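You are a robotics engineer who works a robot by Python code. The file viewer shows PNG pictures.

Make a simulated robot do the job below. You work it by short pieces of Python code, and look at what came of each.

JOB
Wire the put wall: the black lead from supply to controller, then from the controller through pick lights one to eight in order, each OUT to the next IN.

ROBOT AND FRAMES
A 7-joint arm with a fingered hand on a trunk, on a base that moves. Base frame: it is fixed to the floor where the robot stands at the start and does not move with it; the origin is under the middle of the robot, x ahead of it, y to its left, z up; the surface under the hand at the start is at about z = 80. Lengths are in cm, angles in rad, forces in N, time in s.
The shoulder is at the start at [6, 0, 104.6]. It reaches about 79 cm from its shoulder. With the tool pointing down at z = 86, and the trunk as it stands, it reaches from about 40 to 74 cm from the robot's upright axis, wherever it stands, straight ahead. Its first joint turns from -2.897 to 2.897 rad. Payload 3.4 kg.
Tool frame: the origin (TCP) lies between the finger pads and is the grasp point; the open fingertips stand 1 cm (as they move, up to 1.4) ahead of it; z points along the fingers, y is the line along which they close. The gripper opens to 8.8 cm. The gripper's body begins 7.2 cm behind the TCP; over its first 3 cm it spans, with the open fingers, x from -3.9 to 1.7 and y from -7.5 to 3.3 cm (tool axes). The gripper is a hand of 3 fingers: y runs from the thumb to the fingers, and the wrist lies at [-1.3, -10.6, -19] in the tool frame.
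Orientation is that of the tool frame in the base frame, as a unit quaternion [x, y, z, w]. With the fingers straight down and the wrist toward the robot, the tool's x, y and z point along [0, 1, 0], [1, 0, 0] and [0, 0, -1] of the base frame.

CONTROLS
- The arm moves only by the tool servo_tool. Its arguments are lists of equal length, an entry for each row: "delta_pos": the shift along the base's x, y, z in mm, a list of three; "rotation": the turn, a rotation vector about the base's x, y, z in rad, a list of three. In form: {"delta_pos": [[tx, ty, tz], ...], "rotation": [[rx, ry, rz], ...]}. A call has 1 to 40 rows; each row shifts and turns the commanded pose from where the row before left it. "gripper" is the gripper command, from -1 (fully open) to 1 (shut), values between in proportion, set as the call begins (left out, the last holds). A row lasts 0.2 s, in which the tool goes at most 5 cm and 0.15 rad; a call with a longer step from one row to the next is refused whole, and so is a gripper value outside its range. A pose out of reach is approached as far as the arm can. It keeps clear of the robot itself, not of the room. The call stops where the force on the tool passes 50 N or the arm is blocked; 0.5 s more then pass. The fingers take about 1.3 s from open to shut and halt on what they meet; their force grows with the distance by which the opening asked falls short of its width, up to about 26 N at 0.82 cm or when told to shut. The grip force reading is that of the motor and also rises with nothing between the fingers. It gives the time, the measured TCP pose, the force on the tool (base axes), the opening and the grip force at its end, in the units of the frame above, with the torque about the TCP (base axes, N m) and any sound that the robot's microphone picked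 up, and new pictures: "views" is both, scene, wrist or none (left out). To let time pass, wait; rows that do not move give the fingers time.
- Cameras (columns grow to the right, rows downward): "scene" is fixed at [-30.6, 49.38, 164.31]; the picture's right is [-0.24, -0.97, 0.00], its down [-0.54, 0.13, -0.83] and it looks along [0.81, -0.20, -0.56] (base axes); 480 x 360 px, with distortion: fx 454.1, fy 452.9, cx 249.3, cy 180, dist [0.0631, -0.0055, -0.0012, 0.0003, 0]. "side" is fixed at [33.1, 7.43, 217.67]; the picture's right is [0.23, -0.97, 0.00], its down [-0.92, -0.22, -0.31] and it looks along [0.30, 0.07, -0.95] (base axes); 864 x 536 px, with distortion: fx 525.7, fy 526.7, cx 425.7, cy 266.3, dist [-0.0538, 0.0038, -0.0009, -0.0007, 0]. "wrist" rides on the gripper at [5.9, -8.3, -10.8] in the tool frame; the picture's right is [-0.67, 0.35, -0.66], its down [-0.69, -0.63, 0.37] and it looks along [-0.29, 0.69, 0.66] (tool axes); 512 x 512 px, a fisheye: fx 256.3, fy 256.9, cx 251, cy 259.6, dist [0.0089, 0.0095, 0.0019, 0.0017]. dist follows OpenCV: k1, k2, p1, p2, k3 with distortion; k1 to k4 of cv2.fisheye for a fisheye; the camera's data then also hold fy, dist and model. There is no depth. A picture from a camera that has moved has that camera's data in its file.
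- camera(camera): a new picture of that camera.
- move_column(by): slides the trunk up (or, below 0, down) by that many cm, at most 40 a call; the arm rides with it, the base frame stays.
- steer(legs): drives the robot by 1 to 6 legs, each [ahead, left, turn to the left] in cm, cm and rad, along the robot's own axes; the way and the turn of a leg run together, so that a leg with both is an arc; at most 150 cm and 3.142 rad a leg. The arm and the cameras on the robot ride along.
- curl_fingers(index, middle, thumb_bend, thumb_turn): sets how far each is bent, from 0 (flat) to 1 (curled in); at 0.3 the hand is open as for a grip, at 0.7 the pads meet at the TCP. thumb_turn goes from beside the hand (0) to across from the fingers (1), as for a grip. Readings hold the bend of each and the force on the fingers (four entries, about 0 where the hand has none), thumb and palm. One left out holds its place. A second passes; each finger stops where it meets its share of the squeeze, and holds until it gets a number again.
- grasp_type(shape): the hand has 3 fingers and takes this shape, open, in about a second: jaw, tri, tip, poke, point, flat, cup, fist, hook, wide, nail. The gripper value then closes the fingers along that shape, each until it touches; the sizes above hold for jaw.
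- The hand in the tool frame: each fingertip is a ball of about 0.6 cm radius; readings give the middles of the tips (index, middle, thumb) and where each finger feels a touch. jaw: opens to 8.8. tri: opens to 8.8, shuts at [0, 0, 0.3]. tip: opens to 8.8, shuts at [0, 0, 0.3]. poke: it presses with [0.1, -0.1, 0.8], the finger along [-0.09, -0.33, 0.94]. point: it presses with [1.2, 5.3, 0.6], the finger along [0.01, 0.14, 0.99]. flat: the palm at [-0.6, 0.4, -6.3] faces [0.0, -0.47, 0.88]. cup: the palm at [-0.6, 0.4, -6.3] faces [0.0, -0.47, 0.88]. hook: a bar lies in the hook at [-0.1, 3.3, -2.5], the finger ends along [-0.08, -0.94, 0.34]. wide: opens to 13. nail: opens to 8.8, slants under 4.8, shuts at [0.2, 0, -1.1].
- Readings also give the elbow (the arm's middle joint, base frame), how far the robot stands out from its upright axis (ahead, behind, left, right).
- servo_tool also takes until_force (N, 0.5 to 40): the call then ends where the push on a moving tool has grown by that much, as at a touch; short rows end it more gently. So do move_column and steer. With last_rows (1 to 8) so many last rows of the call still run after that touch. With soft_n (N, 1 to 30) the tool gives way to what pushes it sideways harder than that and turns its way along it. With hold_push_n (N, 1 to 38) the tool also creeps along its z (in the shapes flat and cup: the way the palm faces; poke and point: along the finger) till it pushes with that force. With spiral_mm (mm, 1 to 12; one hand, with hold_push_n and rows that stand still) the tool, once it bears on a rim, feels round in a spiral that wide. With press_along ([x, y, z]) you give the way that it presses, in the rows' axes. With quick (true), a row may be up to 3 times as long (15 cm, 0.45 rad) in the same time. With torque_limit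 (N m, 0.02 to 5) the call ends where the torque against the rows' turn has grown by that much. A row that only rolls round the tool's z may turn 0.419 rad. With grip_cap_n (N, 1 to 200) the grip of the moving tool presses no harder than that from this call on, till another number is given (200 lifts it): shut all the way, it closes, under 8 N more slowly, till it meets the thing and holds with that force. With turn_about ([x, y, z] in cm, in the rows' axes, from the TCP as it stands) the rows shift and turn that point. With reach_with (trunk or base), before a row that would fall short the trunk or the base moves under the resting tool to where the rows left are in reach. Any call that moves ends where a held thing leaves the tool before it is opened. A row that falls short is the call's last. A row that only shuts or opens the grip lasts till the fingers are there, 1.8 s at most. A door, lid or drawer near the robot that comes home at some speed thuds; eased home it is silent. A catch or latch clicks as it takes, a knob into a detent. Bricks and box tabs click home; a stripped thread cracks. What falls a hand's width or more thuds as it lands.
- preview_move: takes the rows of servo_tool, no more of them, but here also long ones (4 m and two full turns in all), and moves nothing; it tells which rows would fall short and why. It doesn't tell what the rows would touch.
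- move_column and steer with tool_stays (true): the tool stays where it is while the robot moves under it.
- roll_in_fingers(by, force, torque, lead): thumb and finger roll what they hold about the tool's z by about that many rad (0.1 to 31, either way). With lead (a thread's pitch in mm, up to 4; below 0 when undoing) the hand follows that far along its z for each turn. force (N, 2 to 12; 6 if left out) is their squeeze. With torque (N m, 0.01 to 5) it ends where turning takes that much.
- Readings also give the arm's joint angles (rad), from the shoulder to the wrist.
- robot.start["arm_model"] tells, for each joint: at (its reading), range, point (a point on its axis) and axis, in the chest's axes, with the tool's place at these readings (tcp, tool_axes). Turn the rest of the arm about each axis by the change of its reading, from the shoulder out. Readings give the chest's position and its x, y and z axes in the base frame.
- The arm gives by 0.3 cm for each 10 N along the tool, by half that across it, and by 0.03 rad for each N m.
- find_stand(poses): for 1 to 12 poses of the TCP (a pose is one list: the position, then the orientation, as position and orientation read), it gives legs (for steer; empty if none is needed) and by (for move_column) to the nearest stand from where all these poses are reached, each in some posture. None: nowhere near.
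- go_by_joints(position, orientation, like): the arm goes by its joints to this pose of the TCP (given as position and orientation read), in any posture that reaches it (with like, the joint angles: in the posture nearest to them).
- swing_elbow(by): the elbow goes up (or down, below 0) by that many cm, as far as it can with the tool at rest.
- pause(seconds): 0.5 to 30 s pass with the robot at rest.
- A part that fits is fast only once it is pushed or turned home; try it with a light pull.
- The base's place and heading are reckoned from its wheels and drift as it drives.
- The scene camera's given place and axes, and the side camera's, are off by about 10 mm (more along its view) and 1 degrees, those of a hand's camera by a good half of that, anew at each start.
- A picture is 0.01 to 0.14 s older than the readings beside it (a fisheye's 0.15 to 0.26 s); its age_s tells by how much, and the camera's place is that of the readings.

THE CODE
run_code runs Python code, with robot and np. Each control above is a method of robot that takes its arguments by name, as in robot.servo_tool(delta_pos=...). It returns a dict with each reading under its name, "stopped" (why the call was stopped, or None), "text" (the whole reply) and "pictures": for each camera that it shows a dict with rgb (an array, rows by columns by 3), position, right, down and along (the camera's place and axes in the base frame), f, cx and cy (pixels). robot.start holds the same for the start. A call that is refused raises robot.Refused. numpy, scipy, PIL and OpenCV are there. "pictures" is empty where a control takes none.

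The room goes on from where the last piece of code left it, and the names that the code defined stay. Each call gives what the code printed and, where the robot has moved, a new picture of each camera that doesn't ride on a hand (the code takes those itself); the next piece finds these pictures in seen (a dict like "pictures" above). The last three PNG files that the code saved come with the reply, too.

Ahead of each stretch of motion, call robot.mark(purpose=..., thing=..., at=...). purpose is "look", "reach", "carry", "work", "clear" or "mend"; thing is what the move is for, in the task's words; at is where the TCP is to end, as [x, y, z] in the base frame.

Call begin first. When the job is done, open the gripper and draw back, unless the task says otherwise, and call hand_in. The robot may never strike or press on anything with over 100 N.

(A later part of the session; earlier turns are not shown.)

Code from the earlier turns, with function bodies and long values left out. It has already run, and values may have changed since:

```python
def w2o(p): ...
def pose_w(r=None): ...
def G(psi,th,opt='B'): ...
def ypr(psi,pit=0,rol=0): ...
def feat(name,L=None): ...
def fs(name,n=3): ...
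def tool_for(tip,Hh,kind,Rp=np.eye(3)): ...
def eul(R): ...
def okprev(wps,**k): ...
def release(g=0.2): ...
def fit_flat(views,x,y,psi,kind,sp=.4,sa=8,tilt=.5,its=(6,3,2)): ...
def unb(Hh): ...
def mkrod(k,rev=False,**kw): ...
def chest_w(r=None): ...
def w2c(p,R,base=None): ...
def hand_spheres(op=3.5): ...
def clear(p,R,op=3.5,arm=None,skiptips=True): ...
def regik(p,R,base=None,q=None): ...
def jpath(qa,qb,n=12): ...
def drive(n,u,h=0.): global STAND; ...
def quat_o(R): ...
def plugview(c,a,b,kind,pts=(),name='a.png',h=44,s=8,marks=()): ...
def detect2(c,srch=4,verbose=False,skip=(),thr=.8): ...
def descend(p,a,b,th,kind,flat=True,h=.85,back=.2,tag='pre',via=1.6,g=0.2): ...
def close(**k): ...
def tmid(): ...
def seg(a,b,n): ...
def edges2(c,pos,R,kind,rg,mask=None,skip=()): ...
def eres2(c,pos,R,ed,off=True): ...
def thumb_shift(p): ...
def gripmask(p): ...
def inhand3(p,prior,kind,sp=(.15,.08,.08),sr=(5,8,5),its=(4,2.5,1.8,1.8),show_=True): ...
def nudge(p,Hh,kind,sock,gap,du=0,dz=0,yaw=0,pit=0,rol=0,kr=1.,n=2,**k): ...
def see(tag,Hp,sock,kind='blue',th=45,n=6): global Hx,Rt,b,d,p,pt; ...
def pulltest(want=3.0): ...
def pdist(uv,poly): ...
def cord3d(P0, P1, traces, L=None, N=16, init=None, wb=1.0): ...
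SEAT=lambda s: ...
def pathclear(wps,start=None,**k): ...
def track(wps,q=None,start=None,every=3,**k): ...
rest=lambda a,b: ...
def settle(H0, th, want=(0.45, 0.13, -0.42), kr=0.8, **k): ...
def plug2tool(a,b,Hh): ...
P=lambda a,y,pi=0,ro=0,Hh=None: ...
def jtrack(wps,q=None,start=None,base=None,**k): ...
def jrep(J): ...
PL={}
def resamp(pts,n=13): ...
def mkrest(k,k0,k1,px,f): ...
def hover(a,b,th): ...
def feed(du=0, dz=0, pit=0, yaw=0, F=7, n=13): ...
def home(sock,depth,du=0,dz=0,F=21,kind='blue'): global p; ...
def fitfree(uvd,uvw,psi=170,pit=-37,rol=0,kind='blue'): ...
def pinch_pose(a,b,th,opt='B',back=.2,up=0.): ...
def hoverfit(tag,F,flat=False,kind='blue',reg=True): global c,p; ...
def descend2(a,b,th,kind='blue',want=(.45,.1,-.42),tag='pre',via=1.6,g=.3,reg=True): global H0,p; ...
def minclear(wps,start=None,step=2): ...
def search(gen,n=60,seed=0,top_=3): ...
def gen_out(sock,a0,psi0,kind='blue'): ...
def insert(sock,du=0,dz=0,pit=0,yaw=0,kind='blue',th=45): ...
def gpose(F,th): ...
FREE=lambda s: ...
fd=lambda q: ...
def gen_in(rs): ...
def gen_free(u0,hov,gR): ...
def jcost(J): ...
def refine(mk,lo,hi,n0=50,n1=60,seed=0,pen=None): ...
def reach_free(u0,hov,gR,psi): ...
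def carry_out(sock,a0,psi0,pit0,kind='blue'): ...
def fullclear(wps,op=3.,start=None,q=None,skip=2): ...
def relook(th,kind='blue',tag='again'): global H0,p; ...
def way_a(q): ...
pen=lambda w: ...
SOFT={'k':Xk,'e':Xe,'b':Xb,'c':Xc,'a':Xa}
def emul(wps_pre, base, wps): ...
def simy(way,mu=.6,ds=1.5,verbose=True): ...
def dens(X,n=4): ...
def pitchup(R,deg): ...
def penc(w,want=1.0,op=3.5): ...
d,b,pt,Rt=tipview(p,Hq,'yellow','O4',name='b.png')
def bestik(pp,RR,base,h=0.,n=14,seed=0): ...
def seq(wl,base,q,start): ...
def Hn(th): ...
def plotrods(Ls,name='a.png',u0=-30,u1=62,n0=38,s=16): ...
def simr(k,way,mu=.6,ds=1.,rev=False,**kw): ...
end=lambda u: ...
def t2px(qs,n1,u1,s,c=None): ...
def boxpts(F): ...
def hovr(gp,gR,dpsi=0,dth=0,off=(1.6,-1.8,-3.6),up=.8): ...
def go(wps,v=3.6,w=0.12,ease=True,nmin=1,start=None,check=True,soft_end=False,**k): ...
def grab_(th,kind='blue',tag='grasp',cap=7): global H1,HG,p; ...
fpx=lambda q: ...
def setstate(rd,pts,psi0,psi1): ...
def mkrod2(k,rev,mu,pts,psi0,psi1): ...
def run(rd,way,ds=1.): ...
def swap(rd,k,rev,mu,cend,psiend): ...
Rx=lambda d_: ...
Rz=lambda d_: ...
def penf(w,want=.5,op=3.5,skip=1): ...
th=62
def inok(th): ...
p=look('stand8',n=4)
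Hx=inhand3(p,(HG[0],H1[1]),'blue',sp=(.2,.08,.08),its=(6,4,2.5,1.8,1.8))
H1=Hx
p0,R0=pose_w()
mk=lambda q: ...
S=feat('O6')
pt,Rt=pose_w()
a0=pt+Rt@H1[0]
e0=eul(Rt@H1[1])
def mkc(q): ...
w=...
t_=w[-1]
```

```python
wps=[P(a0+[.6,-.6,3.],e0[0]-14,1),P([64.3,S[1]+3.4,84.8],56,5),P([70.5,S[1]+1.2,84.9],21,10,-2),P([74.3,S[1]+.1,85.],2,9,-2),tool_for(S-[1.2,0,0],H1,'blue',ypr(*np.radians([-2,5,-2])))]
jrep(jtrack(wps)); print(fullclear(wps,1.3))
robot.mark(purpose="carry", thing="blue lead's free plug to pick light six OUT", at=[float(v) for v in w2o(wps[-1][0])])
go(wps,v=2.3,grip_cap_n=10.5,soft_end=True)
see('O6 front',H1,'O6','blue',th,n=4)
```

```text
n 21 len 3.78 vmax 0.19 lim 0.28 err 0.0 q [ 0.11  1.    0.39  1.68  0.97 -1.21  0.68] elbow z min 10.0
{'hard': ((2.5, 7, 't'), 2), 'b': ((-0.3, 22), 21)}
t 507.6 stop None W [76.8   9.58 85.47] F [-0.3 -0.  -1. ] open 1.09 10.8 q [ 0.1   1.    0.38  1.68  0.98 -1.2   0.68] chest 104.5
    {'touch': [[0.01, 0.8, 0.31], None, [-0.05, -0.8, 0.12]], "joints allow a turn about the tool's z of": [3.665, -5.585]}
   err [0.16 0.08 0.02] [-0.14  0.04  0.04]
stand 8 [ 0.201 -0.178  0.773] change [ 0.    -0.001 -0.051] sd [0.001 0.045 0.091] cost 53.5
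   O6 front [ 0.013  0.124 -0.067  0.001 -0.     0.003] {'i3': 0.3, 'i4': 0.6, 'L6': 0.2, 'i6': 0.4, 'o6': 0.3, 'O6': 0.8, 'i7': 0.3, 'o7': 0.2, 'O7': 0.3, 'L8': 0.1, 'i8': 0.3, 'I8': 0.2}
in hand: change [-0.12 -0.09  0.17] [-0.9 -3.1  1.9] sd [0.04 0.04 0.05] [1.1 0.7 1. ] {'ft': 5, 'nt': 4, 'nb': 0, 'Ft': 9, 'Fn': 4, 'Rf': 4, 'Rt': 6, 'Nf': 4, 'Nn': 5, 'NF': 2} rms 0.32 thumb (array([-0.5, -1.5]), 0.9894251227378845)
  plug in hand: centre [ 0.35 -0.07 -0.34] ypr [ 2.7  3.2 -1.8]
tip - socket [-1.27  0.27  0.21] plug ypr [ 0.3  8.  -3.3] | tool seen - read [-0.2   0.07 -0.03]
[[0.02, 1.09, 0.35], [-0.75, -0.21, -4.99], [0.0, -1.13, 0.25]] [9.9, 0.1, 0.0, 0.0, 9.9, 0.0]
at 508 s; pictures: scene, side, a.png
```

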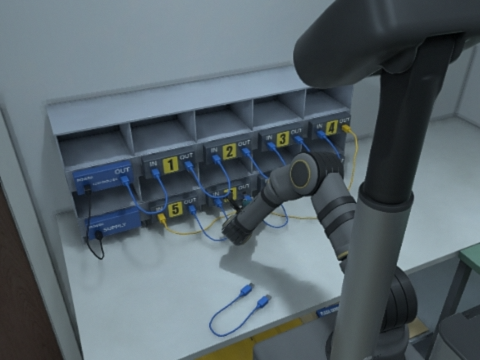

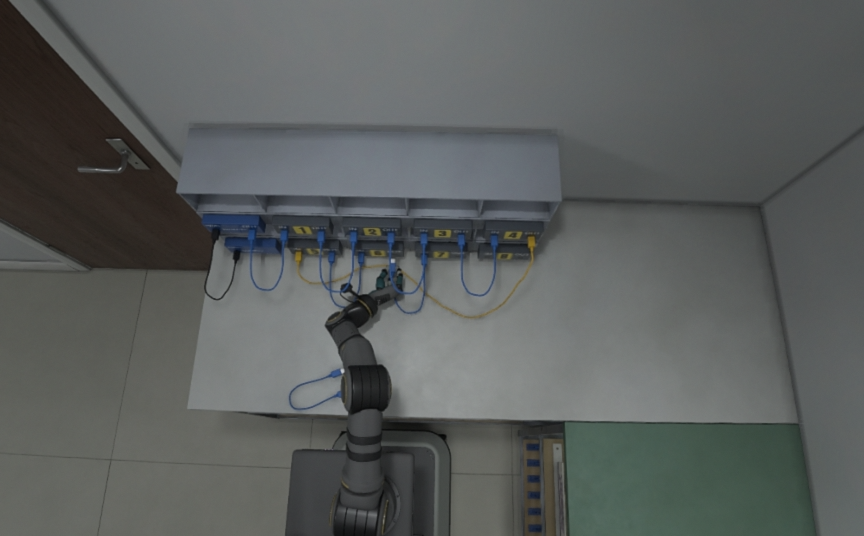

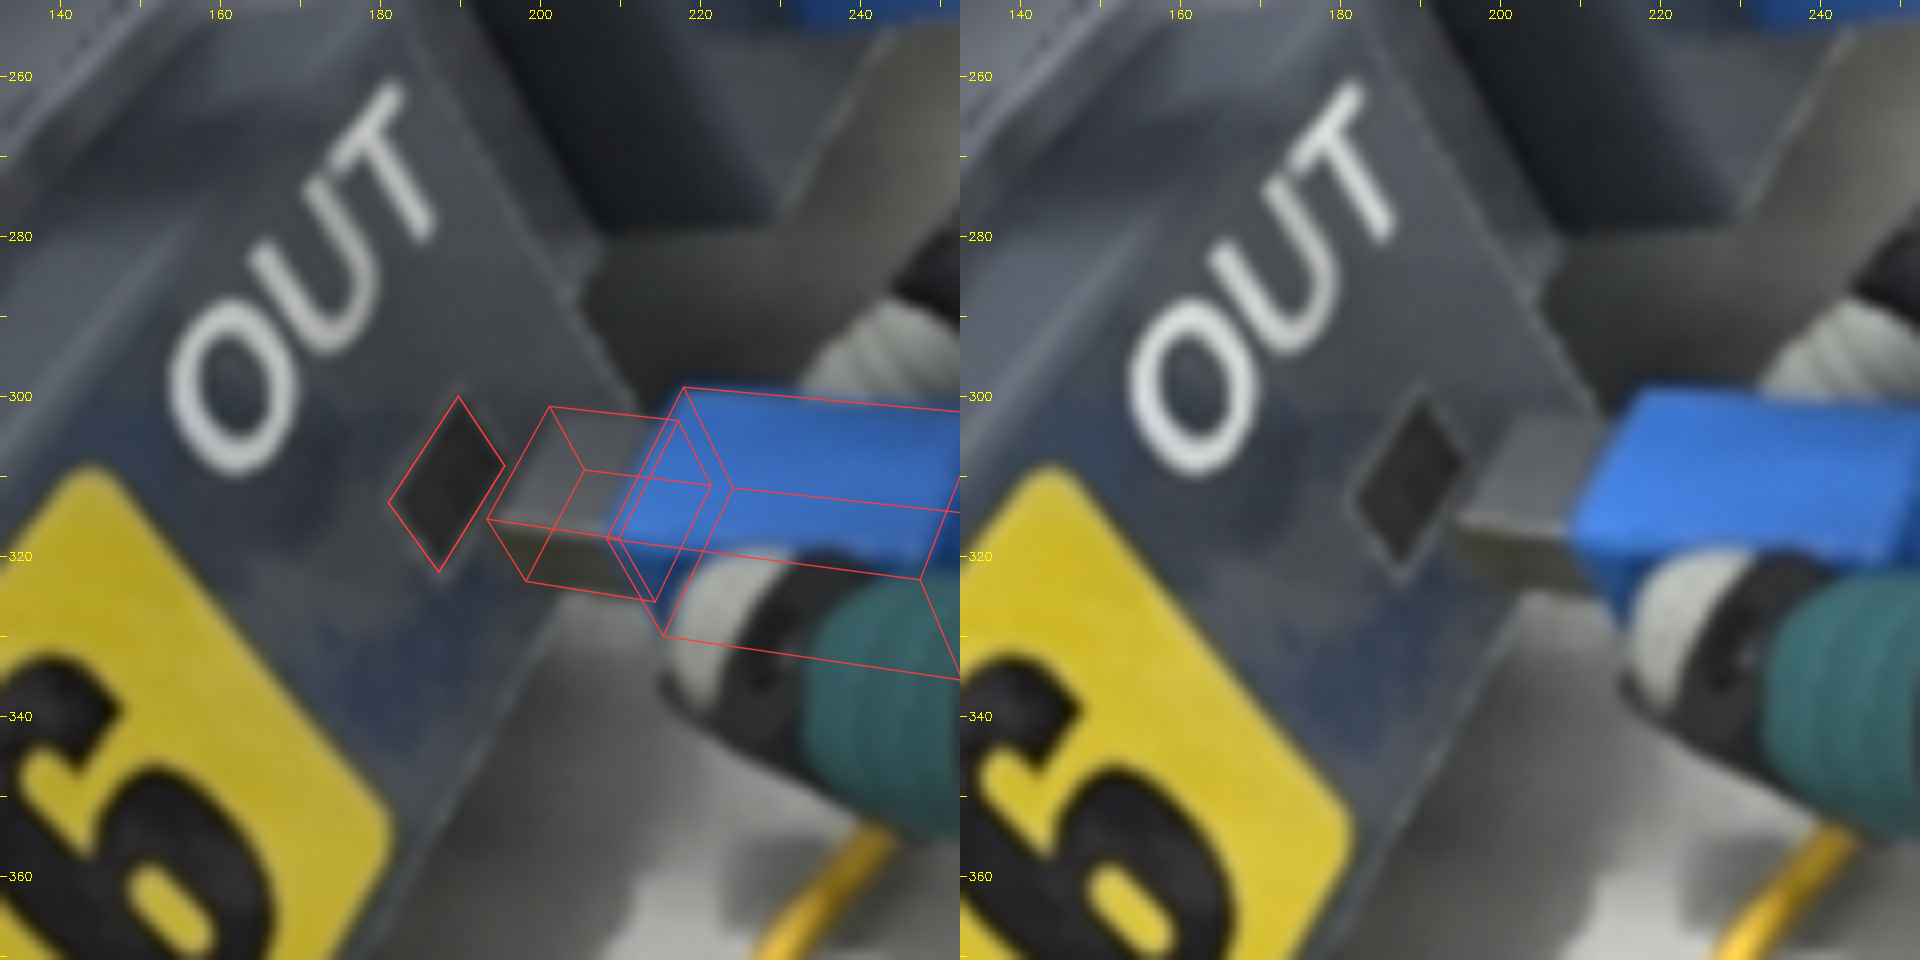

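```python
Hp=Hx
nudge(p,Hx,'blue','O6',.3,du=-.05,dz=-.05,yaw=-2.8,pit=3.5,rol=-1,n=3,kr=.95)
see('O6 near',Hx,'O6','blue',th)
```

```text
nudge [ 0.98 -0.19 -0.05] [ 2.2  4.2 -2.7]
t 508.8 stop None W [77.73  9.36 85.5 ] F [-1.   0.2 -0.8] open 1.09 10.7 q [ 0.11  1.    0.41  1.59  1.1  -1.16  0.55] chest 104.5
    {'touch': [[-0.06, 0.82, 0.28], None, [-0.02, -0.86, 0.2]], "joints allow a turn about the tool's z of": [3.84, -6.109]}
stand 8 [ 0.2   -0.165  0.86 ] change [-0.001  0.013  0.087] sd [0.001 0.046 0.09 ] cost 59.0
   O6 near [-0.191  0.007  0.049 -0.004 -0.006  0.006] {'i3': 0.4, 'L6': 0.2, 'i6': 0.5, 'o6': 0.2, 'i7': 0.2, 'o7': 0.1, 'O7': 0.4, 'L8': 0.3, 'i8': 0.6, 'I8': 0.4}
in hand: change [-0.11 -0.08  0.17] [-0.4  0.1 -0.9] sd [0.03 0.04 0.05] [1.3 0.7 1.1] {'ft': 5, 'nt': 4, 'nb': 0, 'Ft': 9, 'Fn': 4, 'Rf': 4, 'Rt': 5, 'Nf': 0, 'Nn': 5, 'NF': 5} rms 0.24 thumb (array([-0.5, -1.5]), 0.986808180809021)
  plug in hand: centre [ 0.35 -0.06 -0.34] ypr [ 1.7  3.2 -2.2]
tip - socket [-0.47 -0.02  0.01] plug ypr [-3.4  4.1 -1.9] | tool seen - read [-0.26  0.16 -0.06]
[[0.02, 1.09, 0.35], [-0.75, -0.21, -4.99], [0.0, -1.13, 0.25]] [9.8, 0.0, 0.0, 0.1, 9.9, 0.0]
at 509 s; pictures: scene, side, a.png
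```

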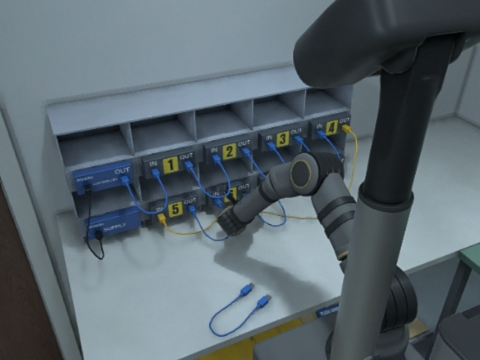

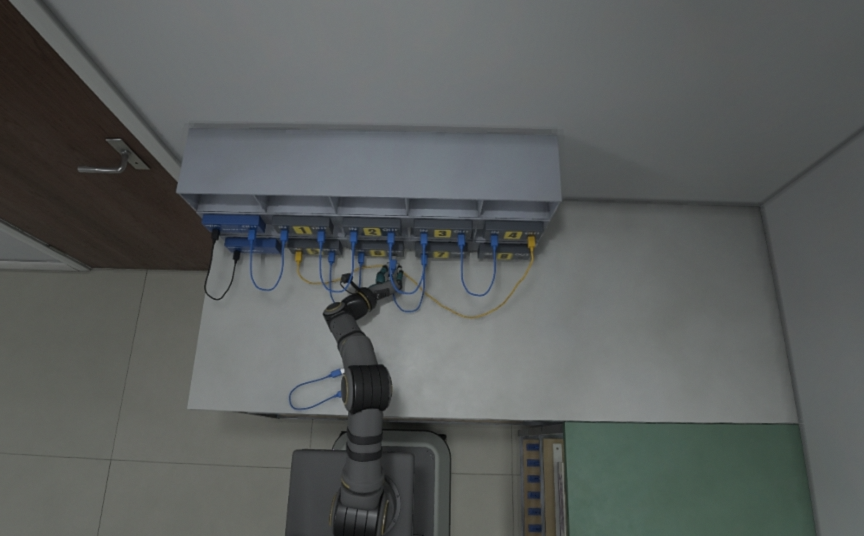

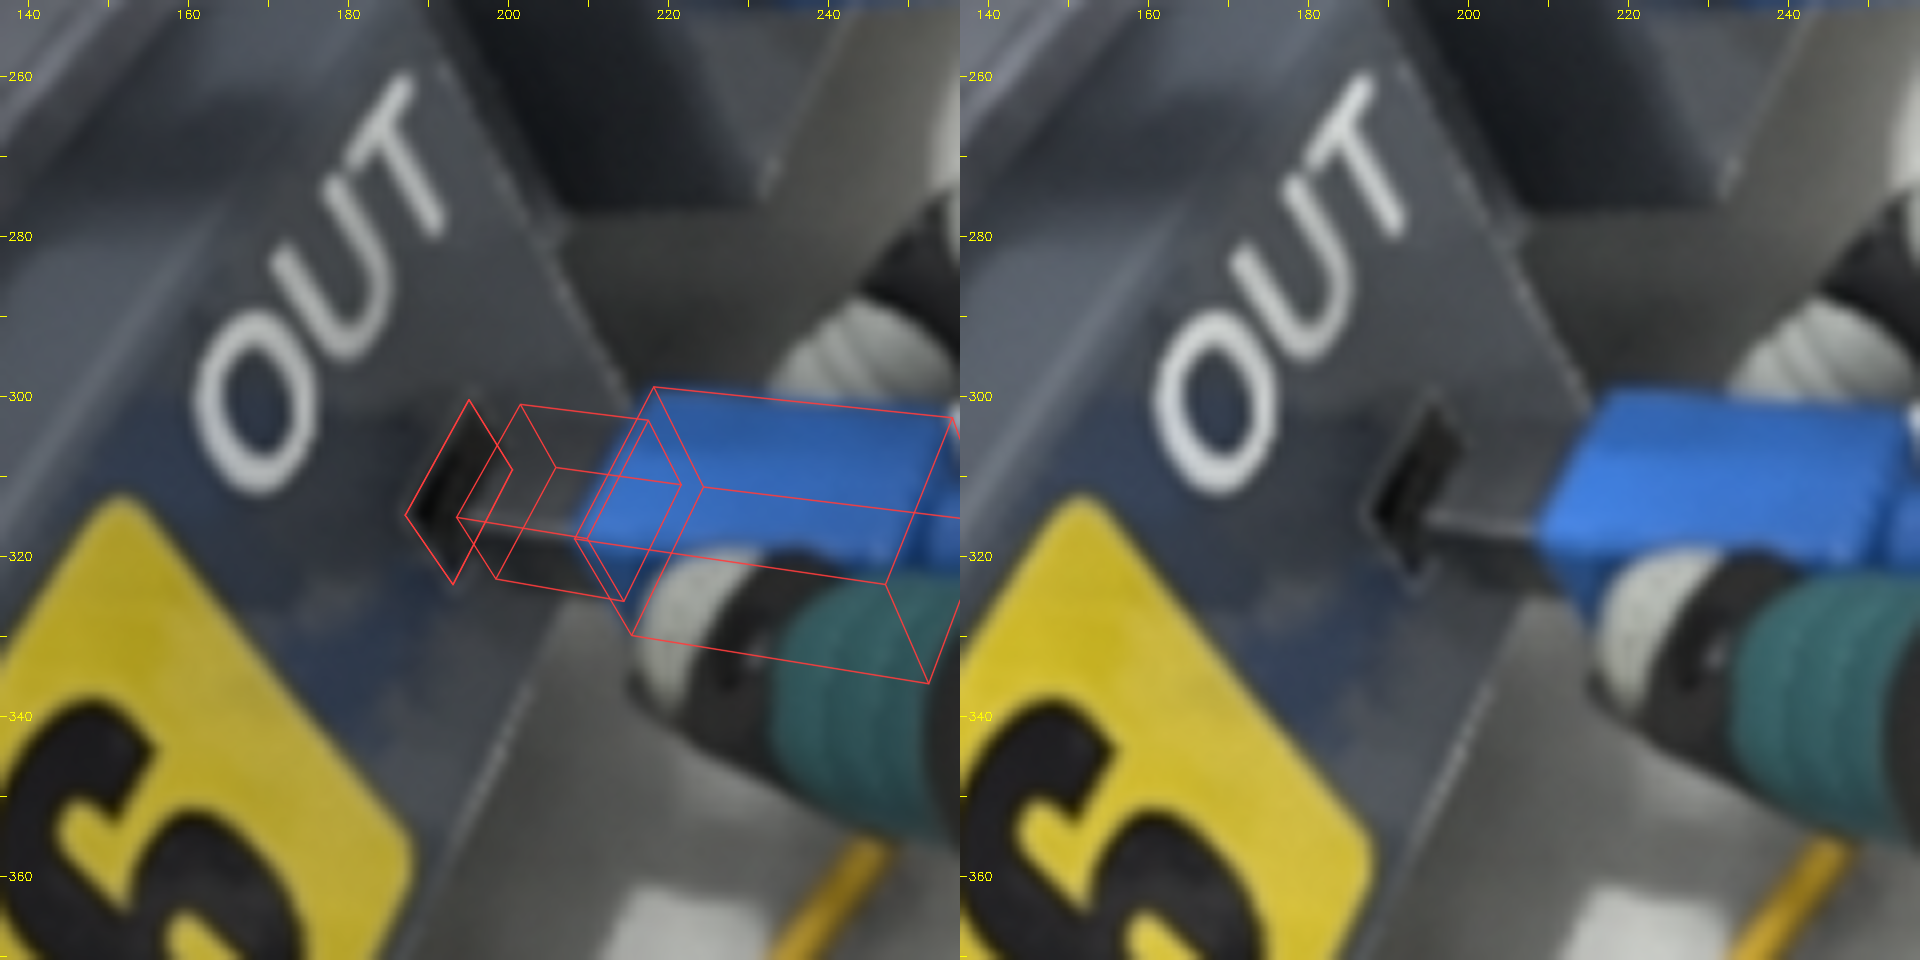

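```python
robot.mark(purpose="work", thing="press blue lead's plug into pick light six OUT", at=[float(v) for v in w2o(feat('O6')-np.array([1.7,0,-.3]))])
ok=insert('O6',du=-.05-d[1],dz=-.04-d[2],pit=-1.6,yaw=0.3,kind='blue',th=th); print(ok)
```

```text
t 512.3 stop stopped in row 15: the force on the tool changed by as much as was asked; the commanded pose now lies on the row's line, as far along as the tool got W [78.87  9.36 85.48] F [-3.3 -1.4 -0.9] open 1.07 10.1 q [ 0.11  1.02  0.42  1.53  1.13 -1.13  0.47] chest 104.5
    {'touch': [[0.0, 0.82, 0.31], None, [-0.04, -0.76, 0.25]], "joints allow a turn about the tool's z of": [3.84, -6.283], 'stopped in row 15': "the force on the tool changed by as much as was asked; the commanded pose now lies on the row's line, as far along as the tool got"}
stand 8 [ 0.2   -0.154  0.837] change [ 0.     0.011 -0.023] sd [0.001 0.047 0.09 ] cost 55.7
   O6 fed [-0.005  0.013 -0.036 -0.001 -0.     0.   ] {'i3': 0.5, 'L6': 0.3, 'i6': 0.4, 'o6': 0.3, 'i7': 0.3, 'o7': 0.3, 'O7': 0.5, 'L8': 0.2, 'i8': 0.6}
in hand: change [-0.16 -0.09  0.16] [ 0.2 -2.   1.4] sd [0.03 0.04 0.05] [1.4 0.8 1. ] {'ft': 6, 'nt': 3, 'nb': 0, 'Ft': 9, 'Fn': 4, 'Rf': 4, 'Rt': 6, 'Nf': 2, 'Nn': 1, 'NF': 0} rms 0.24 thumb (array([ 0., -1.]), 0.9851062893867493)
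  plug in hand: centre [ 0.3  -0.06 -0.36] ypr [ 3.2  5.1 -2.1]
tip - socket [ 0.76 -0.07  0.01] plug ypr [-1.8  4.  -1.6] | tool seen - read [-0.15  0.04 -0.01]
[[0.02, 1.09, 0.35], [-0.75, -0.21, -4.99], [0.0, -1.13, 0.25]] [10.2, 0.1, 0.0, 0.0, 9.6, 0.1]
t 515.3 stop stopped in row 12: the force on the tool changed by as much as was asked; the commanded pose now lies on the row's line, as far along as the tool got W [79.37  9.28 85.76] F [-7.2  0.8  2.8] open 0.99 25.7 q [ 0.11  1.04  0.41  1.49  1.14 -1.12  0.45] chest 104.52
    {'touch': [[-0.02, 0.85, 0.26], None, [-0.09, -0.7, 0.23]], "joints allow a turn about the tool's z of": [3.84, -6.283], 'heard': 'snap', 'stopped in row 12': "the force on the tool changed by as much as was asked; the commanded pose now lies on the row's line, as far along as the tool got"}
t 516.4 stop None W [79.35  9.26 85.53] F [4.7 0.5 1.8] open 0.93 25.8 q [ 0.11  1.03  0.41  1.51  1.13 -1.12  0.46] chest 104.54
    {'mean force': [3.98, 0.7, 2.32], 'touch': [[-0.01, 0.82, 0.29], None, [0.01, -0.63, 0.29]], "joints allow a turn about the tool's z of": [3.84, -6.283]}
PULL 0.64 [ 4.  -0.1  2.3] None
stand 8 [ 0.2   -0.155  0.847] change [-0.    -0.001  0.01 ] sd [0.001 0.049 0.09 ] cost 55.3
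   O6 home [ 0.089 -0.125  0.006  0.    -0.001  0.001] {'i3': 0.7, 'L6': 0.3, 'i6': 0.4, 'o6': 0.3, 'i7': 0.3, 'o7': 0.3, 'O7': 0.3, 'L8': 0.3, 'i8': 0.6, 'I8': 0.1}
True
at 516 s; pictures: scene, side, b.png, a.png
```

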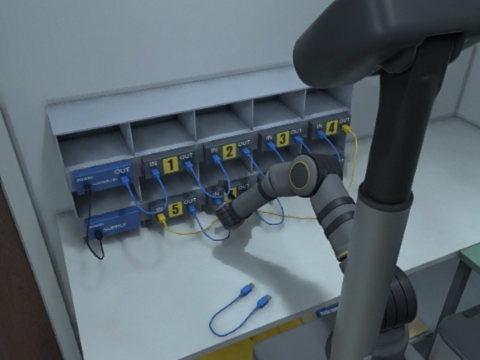

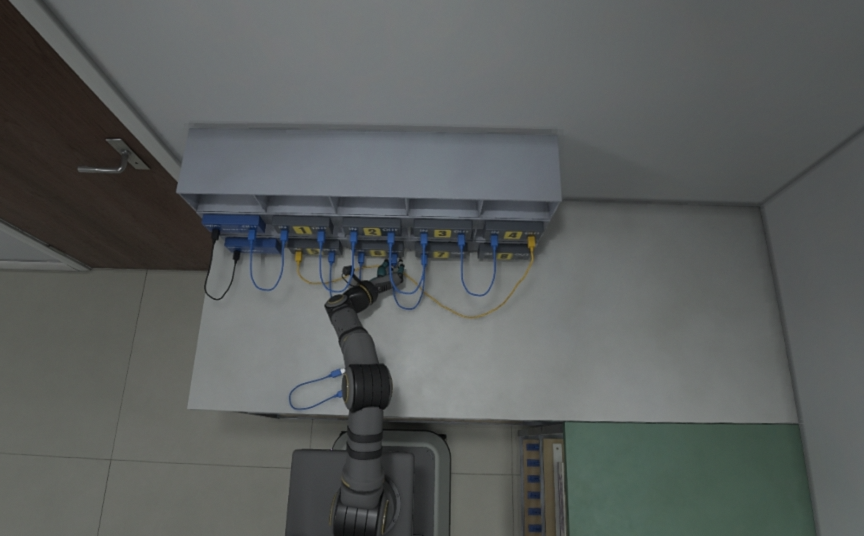

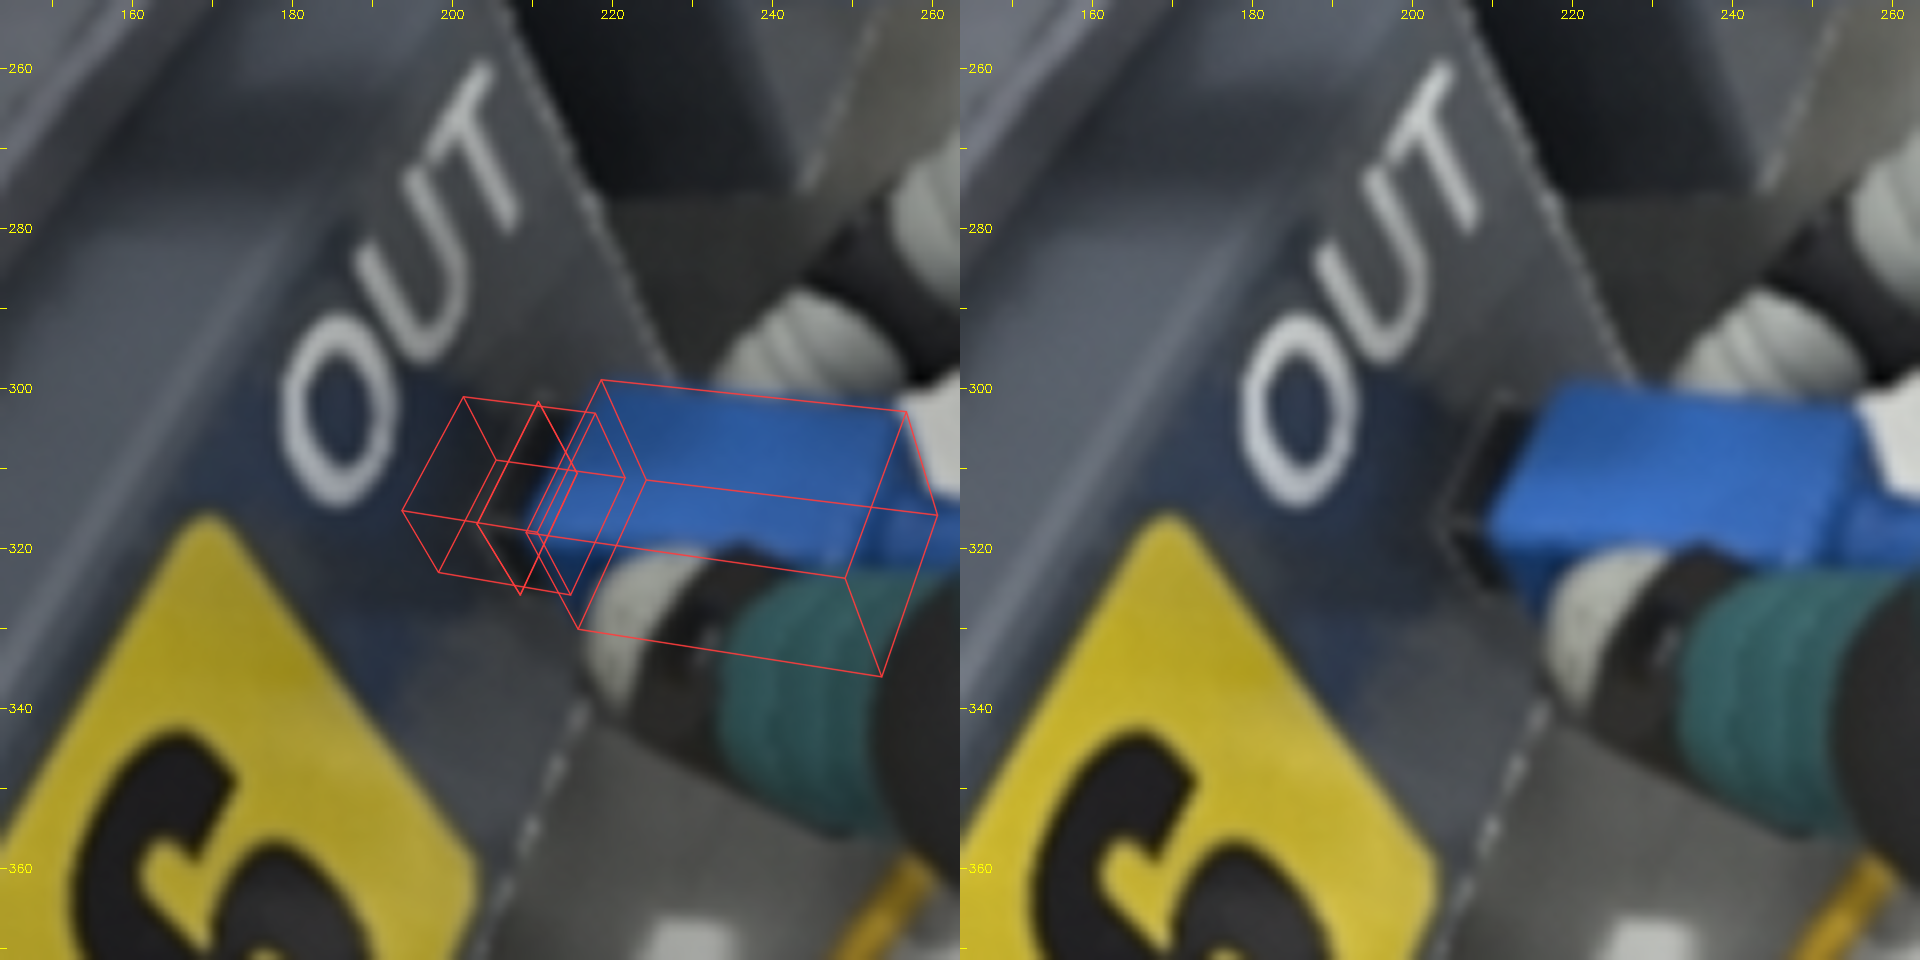

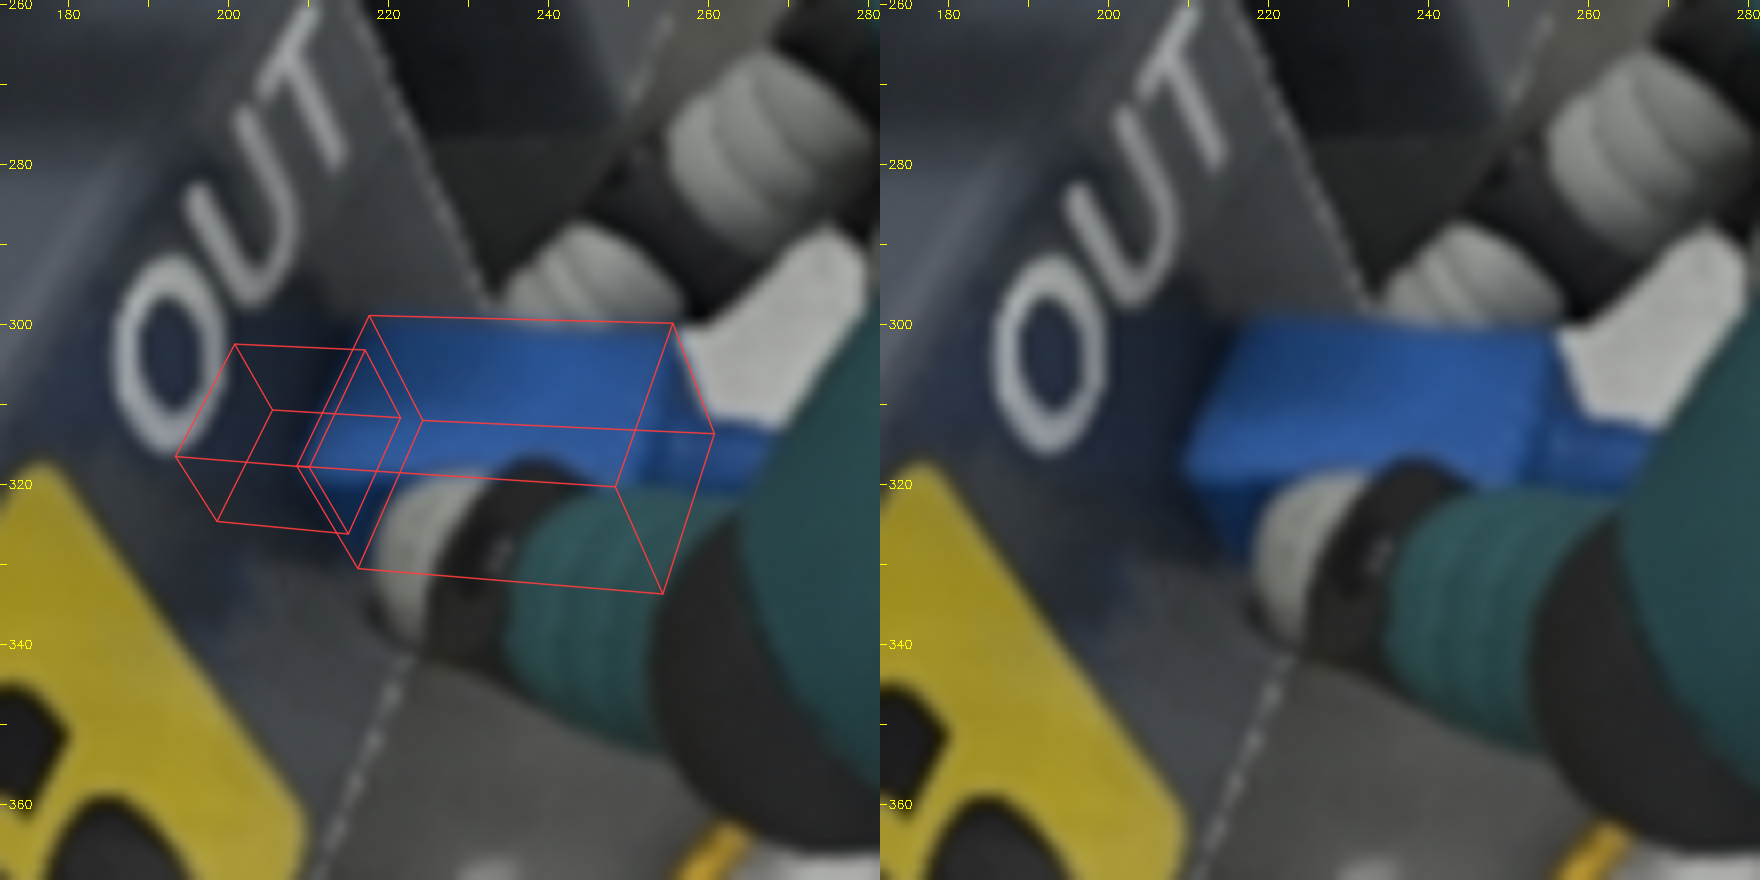

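```python
SOFT['d']=SOFT['f']+np.array([0,-17,0])
cS=fs('scene',4); cD=fs('side',4)
for k_ in ['g1','g2']:
    r_=fit_flat([(cS,None)],PL[k_][0][0],PL[k_][0][1],eul(PL[k_][1])[0],'blue'); print(k_,r_[0].round(2),eul(r_[1]).round(1),'stored',PL[k_][0].round(2),eul(PL[k_][1]).round(1))
SOFT['g1']=boxpts(PL['g1'])
F=(PL['g2'][0].copy(),ypr(np.radians(-66.3)))
p0,R0=pose_w(); gp,gR=gpose(F,th); hov=hovr(gp,gR,6,0,(1.4,-1.2,-3.2),.5)
print(p0.round(2),gp.round(2),hov[0].round(2)); print(clear(gp,gR,2.9),clear(*hov,3.9))
mk=lambda q:[(p0+[-2.6,.1,q[0]],Rx(-3)@pitchup(R0,9)),(p0+[-8.5,q[1],q[2]],Rz(q[3])@Rx(-5)@pitchup(R0,q[4])),([q[5],q[6],q[7]],G(q[8],q[9])),hov,(gp,gR)]
lo=[.3,0,.3,-10,10,52,13,85.5,-50,48]; hi=[1.,3.5,2.4,10,16,62,23,89,-15,70]
out=refine(mk,lo,hi,pen=lambda w:penf(w[:-1],.6))
wps=out[0][1]; print(fullclear(wps,3.5))
```

```text
g1 [49.04 23.4  80.68] [-68.3  -0.    0. ] stored [49.15 23.36 80.68] [-68.5  -0.   -0.2]
g2 [44.07 21.35 80.68] [-68.2  -0.    0. ] stored [44.19 21.26 80.68] [-65.6  -0.   -0.2]
[79.35  9.26 85.53] [43.92 21.63 81.1 ] [43.89 24.11 84.34]
{'hard': (0.7, 6, 't'), 'g1': (1.0, 12)} {'hard': (4.0, 6, 't')}
10.07 [  0.   3.   0.   4.  14.  59.  15.  87. -25.  58.]
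n 16 len 2.85 vmax 0.16 lim 0.06 err 0.01 q [-0.23  1.2   0.69  1.68  2.26 -1.88  1.44] elbow z min 7.0
    {'hard': 0.7, 'b': -0.0, 'd': 0.1, 'g1': 0.7}
10.09 [  0.   3.   0.   4.  14.  59.  14.  86. -28.  57.]
n 17 len 2.79 vmax 0.15 lim 0.06 err 0.0 q [-0.22  1.21  0.7   1.68  2.25 -1.88  1.44] elbow z min 7.0
    {'hard': 1.9, 'b': -0.0, 'd': 0.1, 'f': 1.9, 'g1': 1.3}
{'hard': ((0.7, 6, 't'), 16), 'b': ((-0.2, 22), 3), 'd': ((0.1, 6), 2), 'g1': ((0.7, 12), 16)}
at 516 s; pictures: none, as the robot has not moved
```

```python
am=robot.start['arm_model']; print([j['range'] for j in am['joints']] if 'joints' in am else am)
print(okprev(wps))
for th_ in [50,55,58,62,66]:
    g_=gpose(F,th_); h_=hovr(*g_,6,0,(1.4,-1.2,-3.2),.5)
    w=wps[:3]+[h_,g_]; print(th_,end=' '); jrep(jtrack(w)); print('   ',clear(*g_,2.9))
```

```text
{'at': [0.98454, 0.28536, -0.03648, 1.7921, 0.76498, 0.84875, -1.47568], 'range': [[-2.86234, 2.86234], [-1.46608, 2.05949], [-2.56563, 2.56563], [0.03491, 2.56563], [-2.86234, 2.86234], [-2.00713, 2.00713], [-3.00197, 3.00197]], 'point': [[6.05, 0.0, -15.32], [6.05, 0.0, 0.03], [7.27, -1.83, 7.53], [11.83, -8.91, 24.05], [17.24, -17.74, 22.22], [26.82, -33.53, 11.97], [31.02, -33.53, 6.38]], 'axis': [[-0.0005, 0.0, -1.0], [0.8331, 0.5532, -0.0004], [0.1562, -0.2345, 0.9595], [0.8518, 0.5237, -0.0107], [0.4535, -0.7476, -0.4853], [0.796, 0.0949, 0.5978], [0.6005, -0.0008, -0.7996]], 'slides': [False, False, False, False, False, False, False], 'tcp': [37.38, -32.28, -7.03], 'tool_axes': [[0.0006, 1.0, -0.0006], [1.0, -0.0006, -0.0016], [-0.0016, -0.0006, -1.0]]}
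16 rows: every row is in reach
fingertips at the last pose, as now bent (base frame): [[37.5, 29.9, 80.9], [35.7, 34.7, 82.8], [39.3, 31.2, 81.0]]
True
50 n 16 len 2.7 vmax 0.16 lim 0.17 err 0.01 q [-0.12  1.11  0.76  1.78  2.28 -1.76  1.31] elbow z min 9.0
    {'hard': (1.1, 2, 't'), 'g1': (1.0, 12)}
55 n 16 len 2.75 vmax 0.16 lim 0.13 err 0.01 q [-0.17  1.15  0.73  1.74  2.27 -1.81  1.37] elbow z min 8.0
    {'hard': (1.0, 2, 't'), 'g1': (1.0, 12)}
58 n 16 len 2.79 vmax 0.16 lim 0.1 err 0.01 q [-0.19  1.17  0.72  1.72  2.26 -1.84  1.4 ] elbow z min 8.0
    {'hard': (0.9, 6, 't'), 'g1': (1.0, 12)}
62 n 16 len 2.85 vmax 0.16 lim 0.06 err 0.01 q [-0.23  1.2   0.69  1.68  2.26 -1.88  1.44] elbow z min 7.0
    {'hard': (0.7, 6, 't'), 'g1': (1.0, 12)}
66 n 16 len 2.91 vmax 0.16 lim 0.03 err 0.01 q [-0.26  1.24  0.67  1.65  2.25 -1.92  1.48] elbow z min 6.0
    {'hard': (0.5, 7, 't'), 'g1': (0.8, 14)}
at 516 s; pictures: scene, side
```

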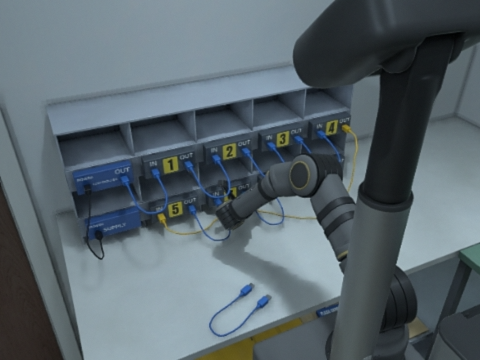

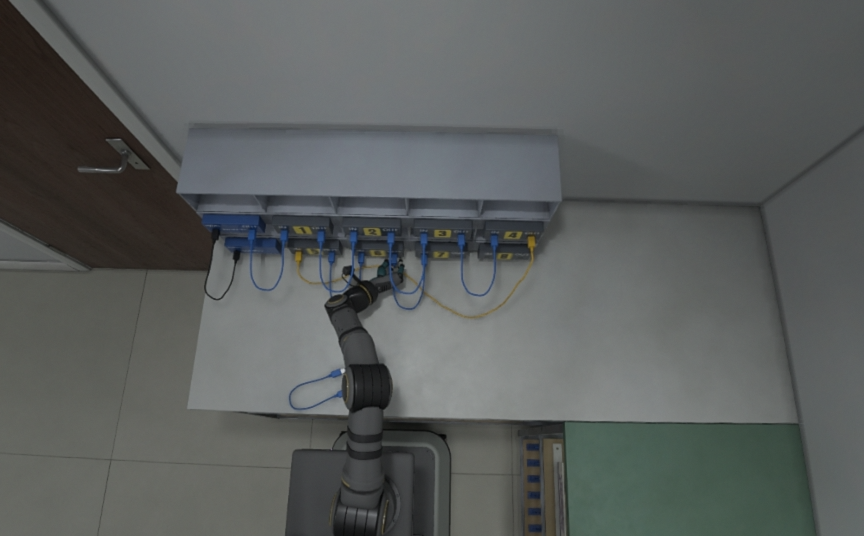

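```python
robot.mark(purpose="clear", thing="blue lead's plug in pick light six OUT", at=[float(v) for v in w2o(wps[1][0])])
release(0.2)
robot.mark(purpose="reach", thing="last blue lead's plug", at=[float(v) for v in w2o(gp)])
go(wps[:-1],gripper=0.15,soft_end=True)
a,b=hoverfit('g2 hover',F,flat=True,kind='blue',reg=False)
```

```text
t 518.9 stop None W [79.35  9.28 85.57] F [ 0.4  0.2 -0.2] open 3.51 0.1 q [ 0.11  1.03  0.41  1.51  1.13 -1.12  0.46] chest 104.54
    {'mean force': [0.4, 0.46, 0.18], "joints allow a turn about the tool's z of": [3.84, -6.283]}
t 523.2 stop None W [43.6  24.1  84.27] F [0.3 0.4 0.6] open 3.64 0.0 q [-0.4   1.05  0.6   1.72  2.36 -1.85  1.34] chest 104.51
    {"joints allow a turn about the tool's z of": [1.745, -2.094]}
   err [-0.29 -0.01 -0.07] [ 0.33  0.04 -0.22]
[44.34 21.31 80.66] [-68.3  -0.1  -0. ] [ 0.01  0.15 -0.02 -0.02  0.09 -2.01] [0.05 0.04 0.06 0.49 0.49 0.94] 0.23 29
at 523 s; pictures: scene, side, a.png
```

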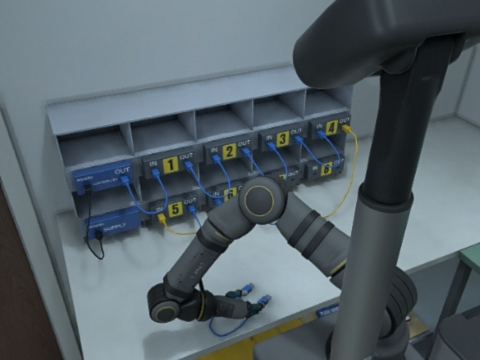

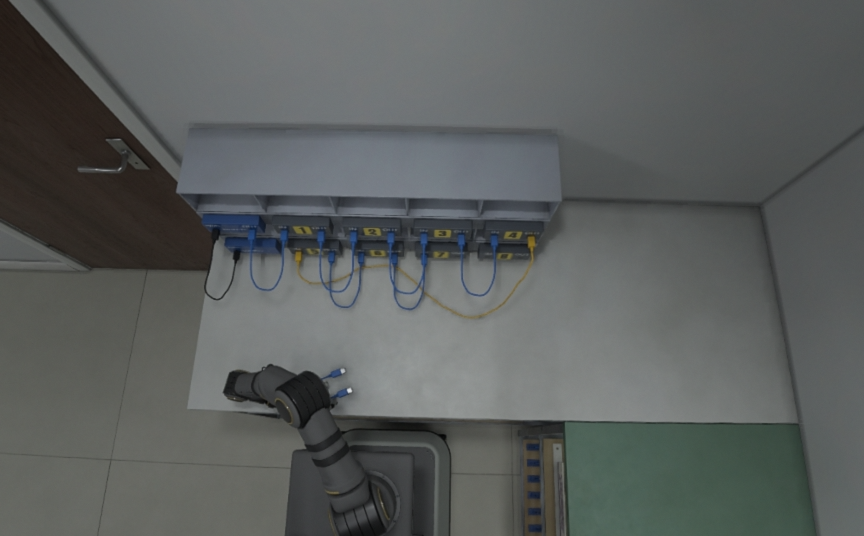

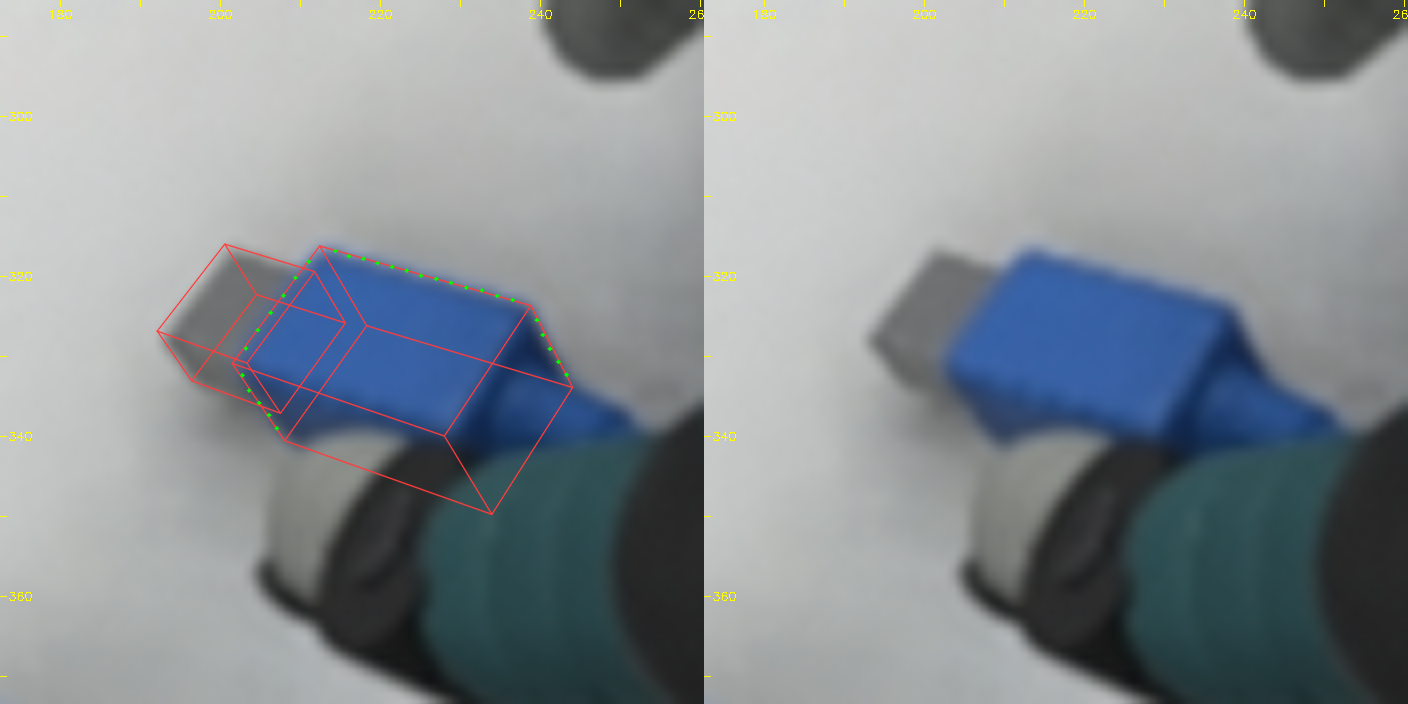

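```python
descend2(a,b,th,'blue',want=(.45,.12,-.35),g=.3,reg=False,tag='g2 pre')
print(inok(th))
```

```text
clear {'hard': (0.7, 6, 't'), 'g1': (0.5, 12)}
t 524.7 stop None W [44.11 21.67 81.24] F [-1.1 -0.5  0.2] open 3.06 0.0 q [-0.34  1.13  0.54  1.66  2.38 -1.8   1.36] chest 104.52
    {"joints allow a turn about the tool's z of": [1.745, -2.094]}
   err [ 0.05 -0.01  0.23] [-0.01 -0.18 -0.21]
in hand: change [-0.12 -0.03 -0.05] [ 1.5  0.7 -0.4] sd [0.05 0.05 0.06] [1.  0.7 0.8] {'ft': 14, 'nt': 5, 'nb': 0, 'Ft': 9, 'Fn': 3, 'Rf': 4, 'Rt': 3, 'Nf': 5, 'Nn': 5, 'NF': 6} rms 0.26 thumb (array([-5.25, 10.  ]), 0.9421951770782471)
  plug in hand: centre [ 0.28  0.28 -0.49] ypr [-0.2 -0.9  1.5]
[[0.01, 2.11, 0.29], [-0.68, -0.31, -3.92], [0.01, -2.21, 0.26]] [0.1, 0.0, 0.0, 0.0, 0.0, 0.0]
True
at 525 s; pictures: scene, side, a.png
```

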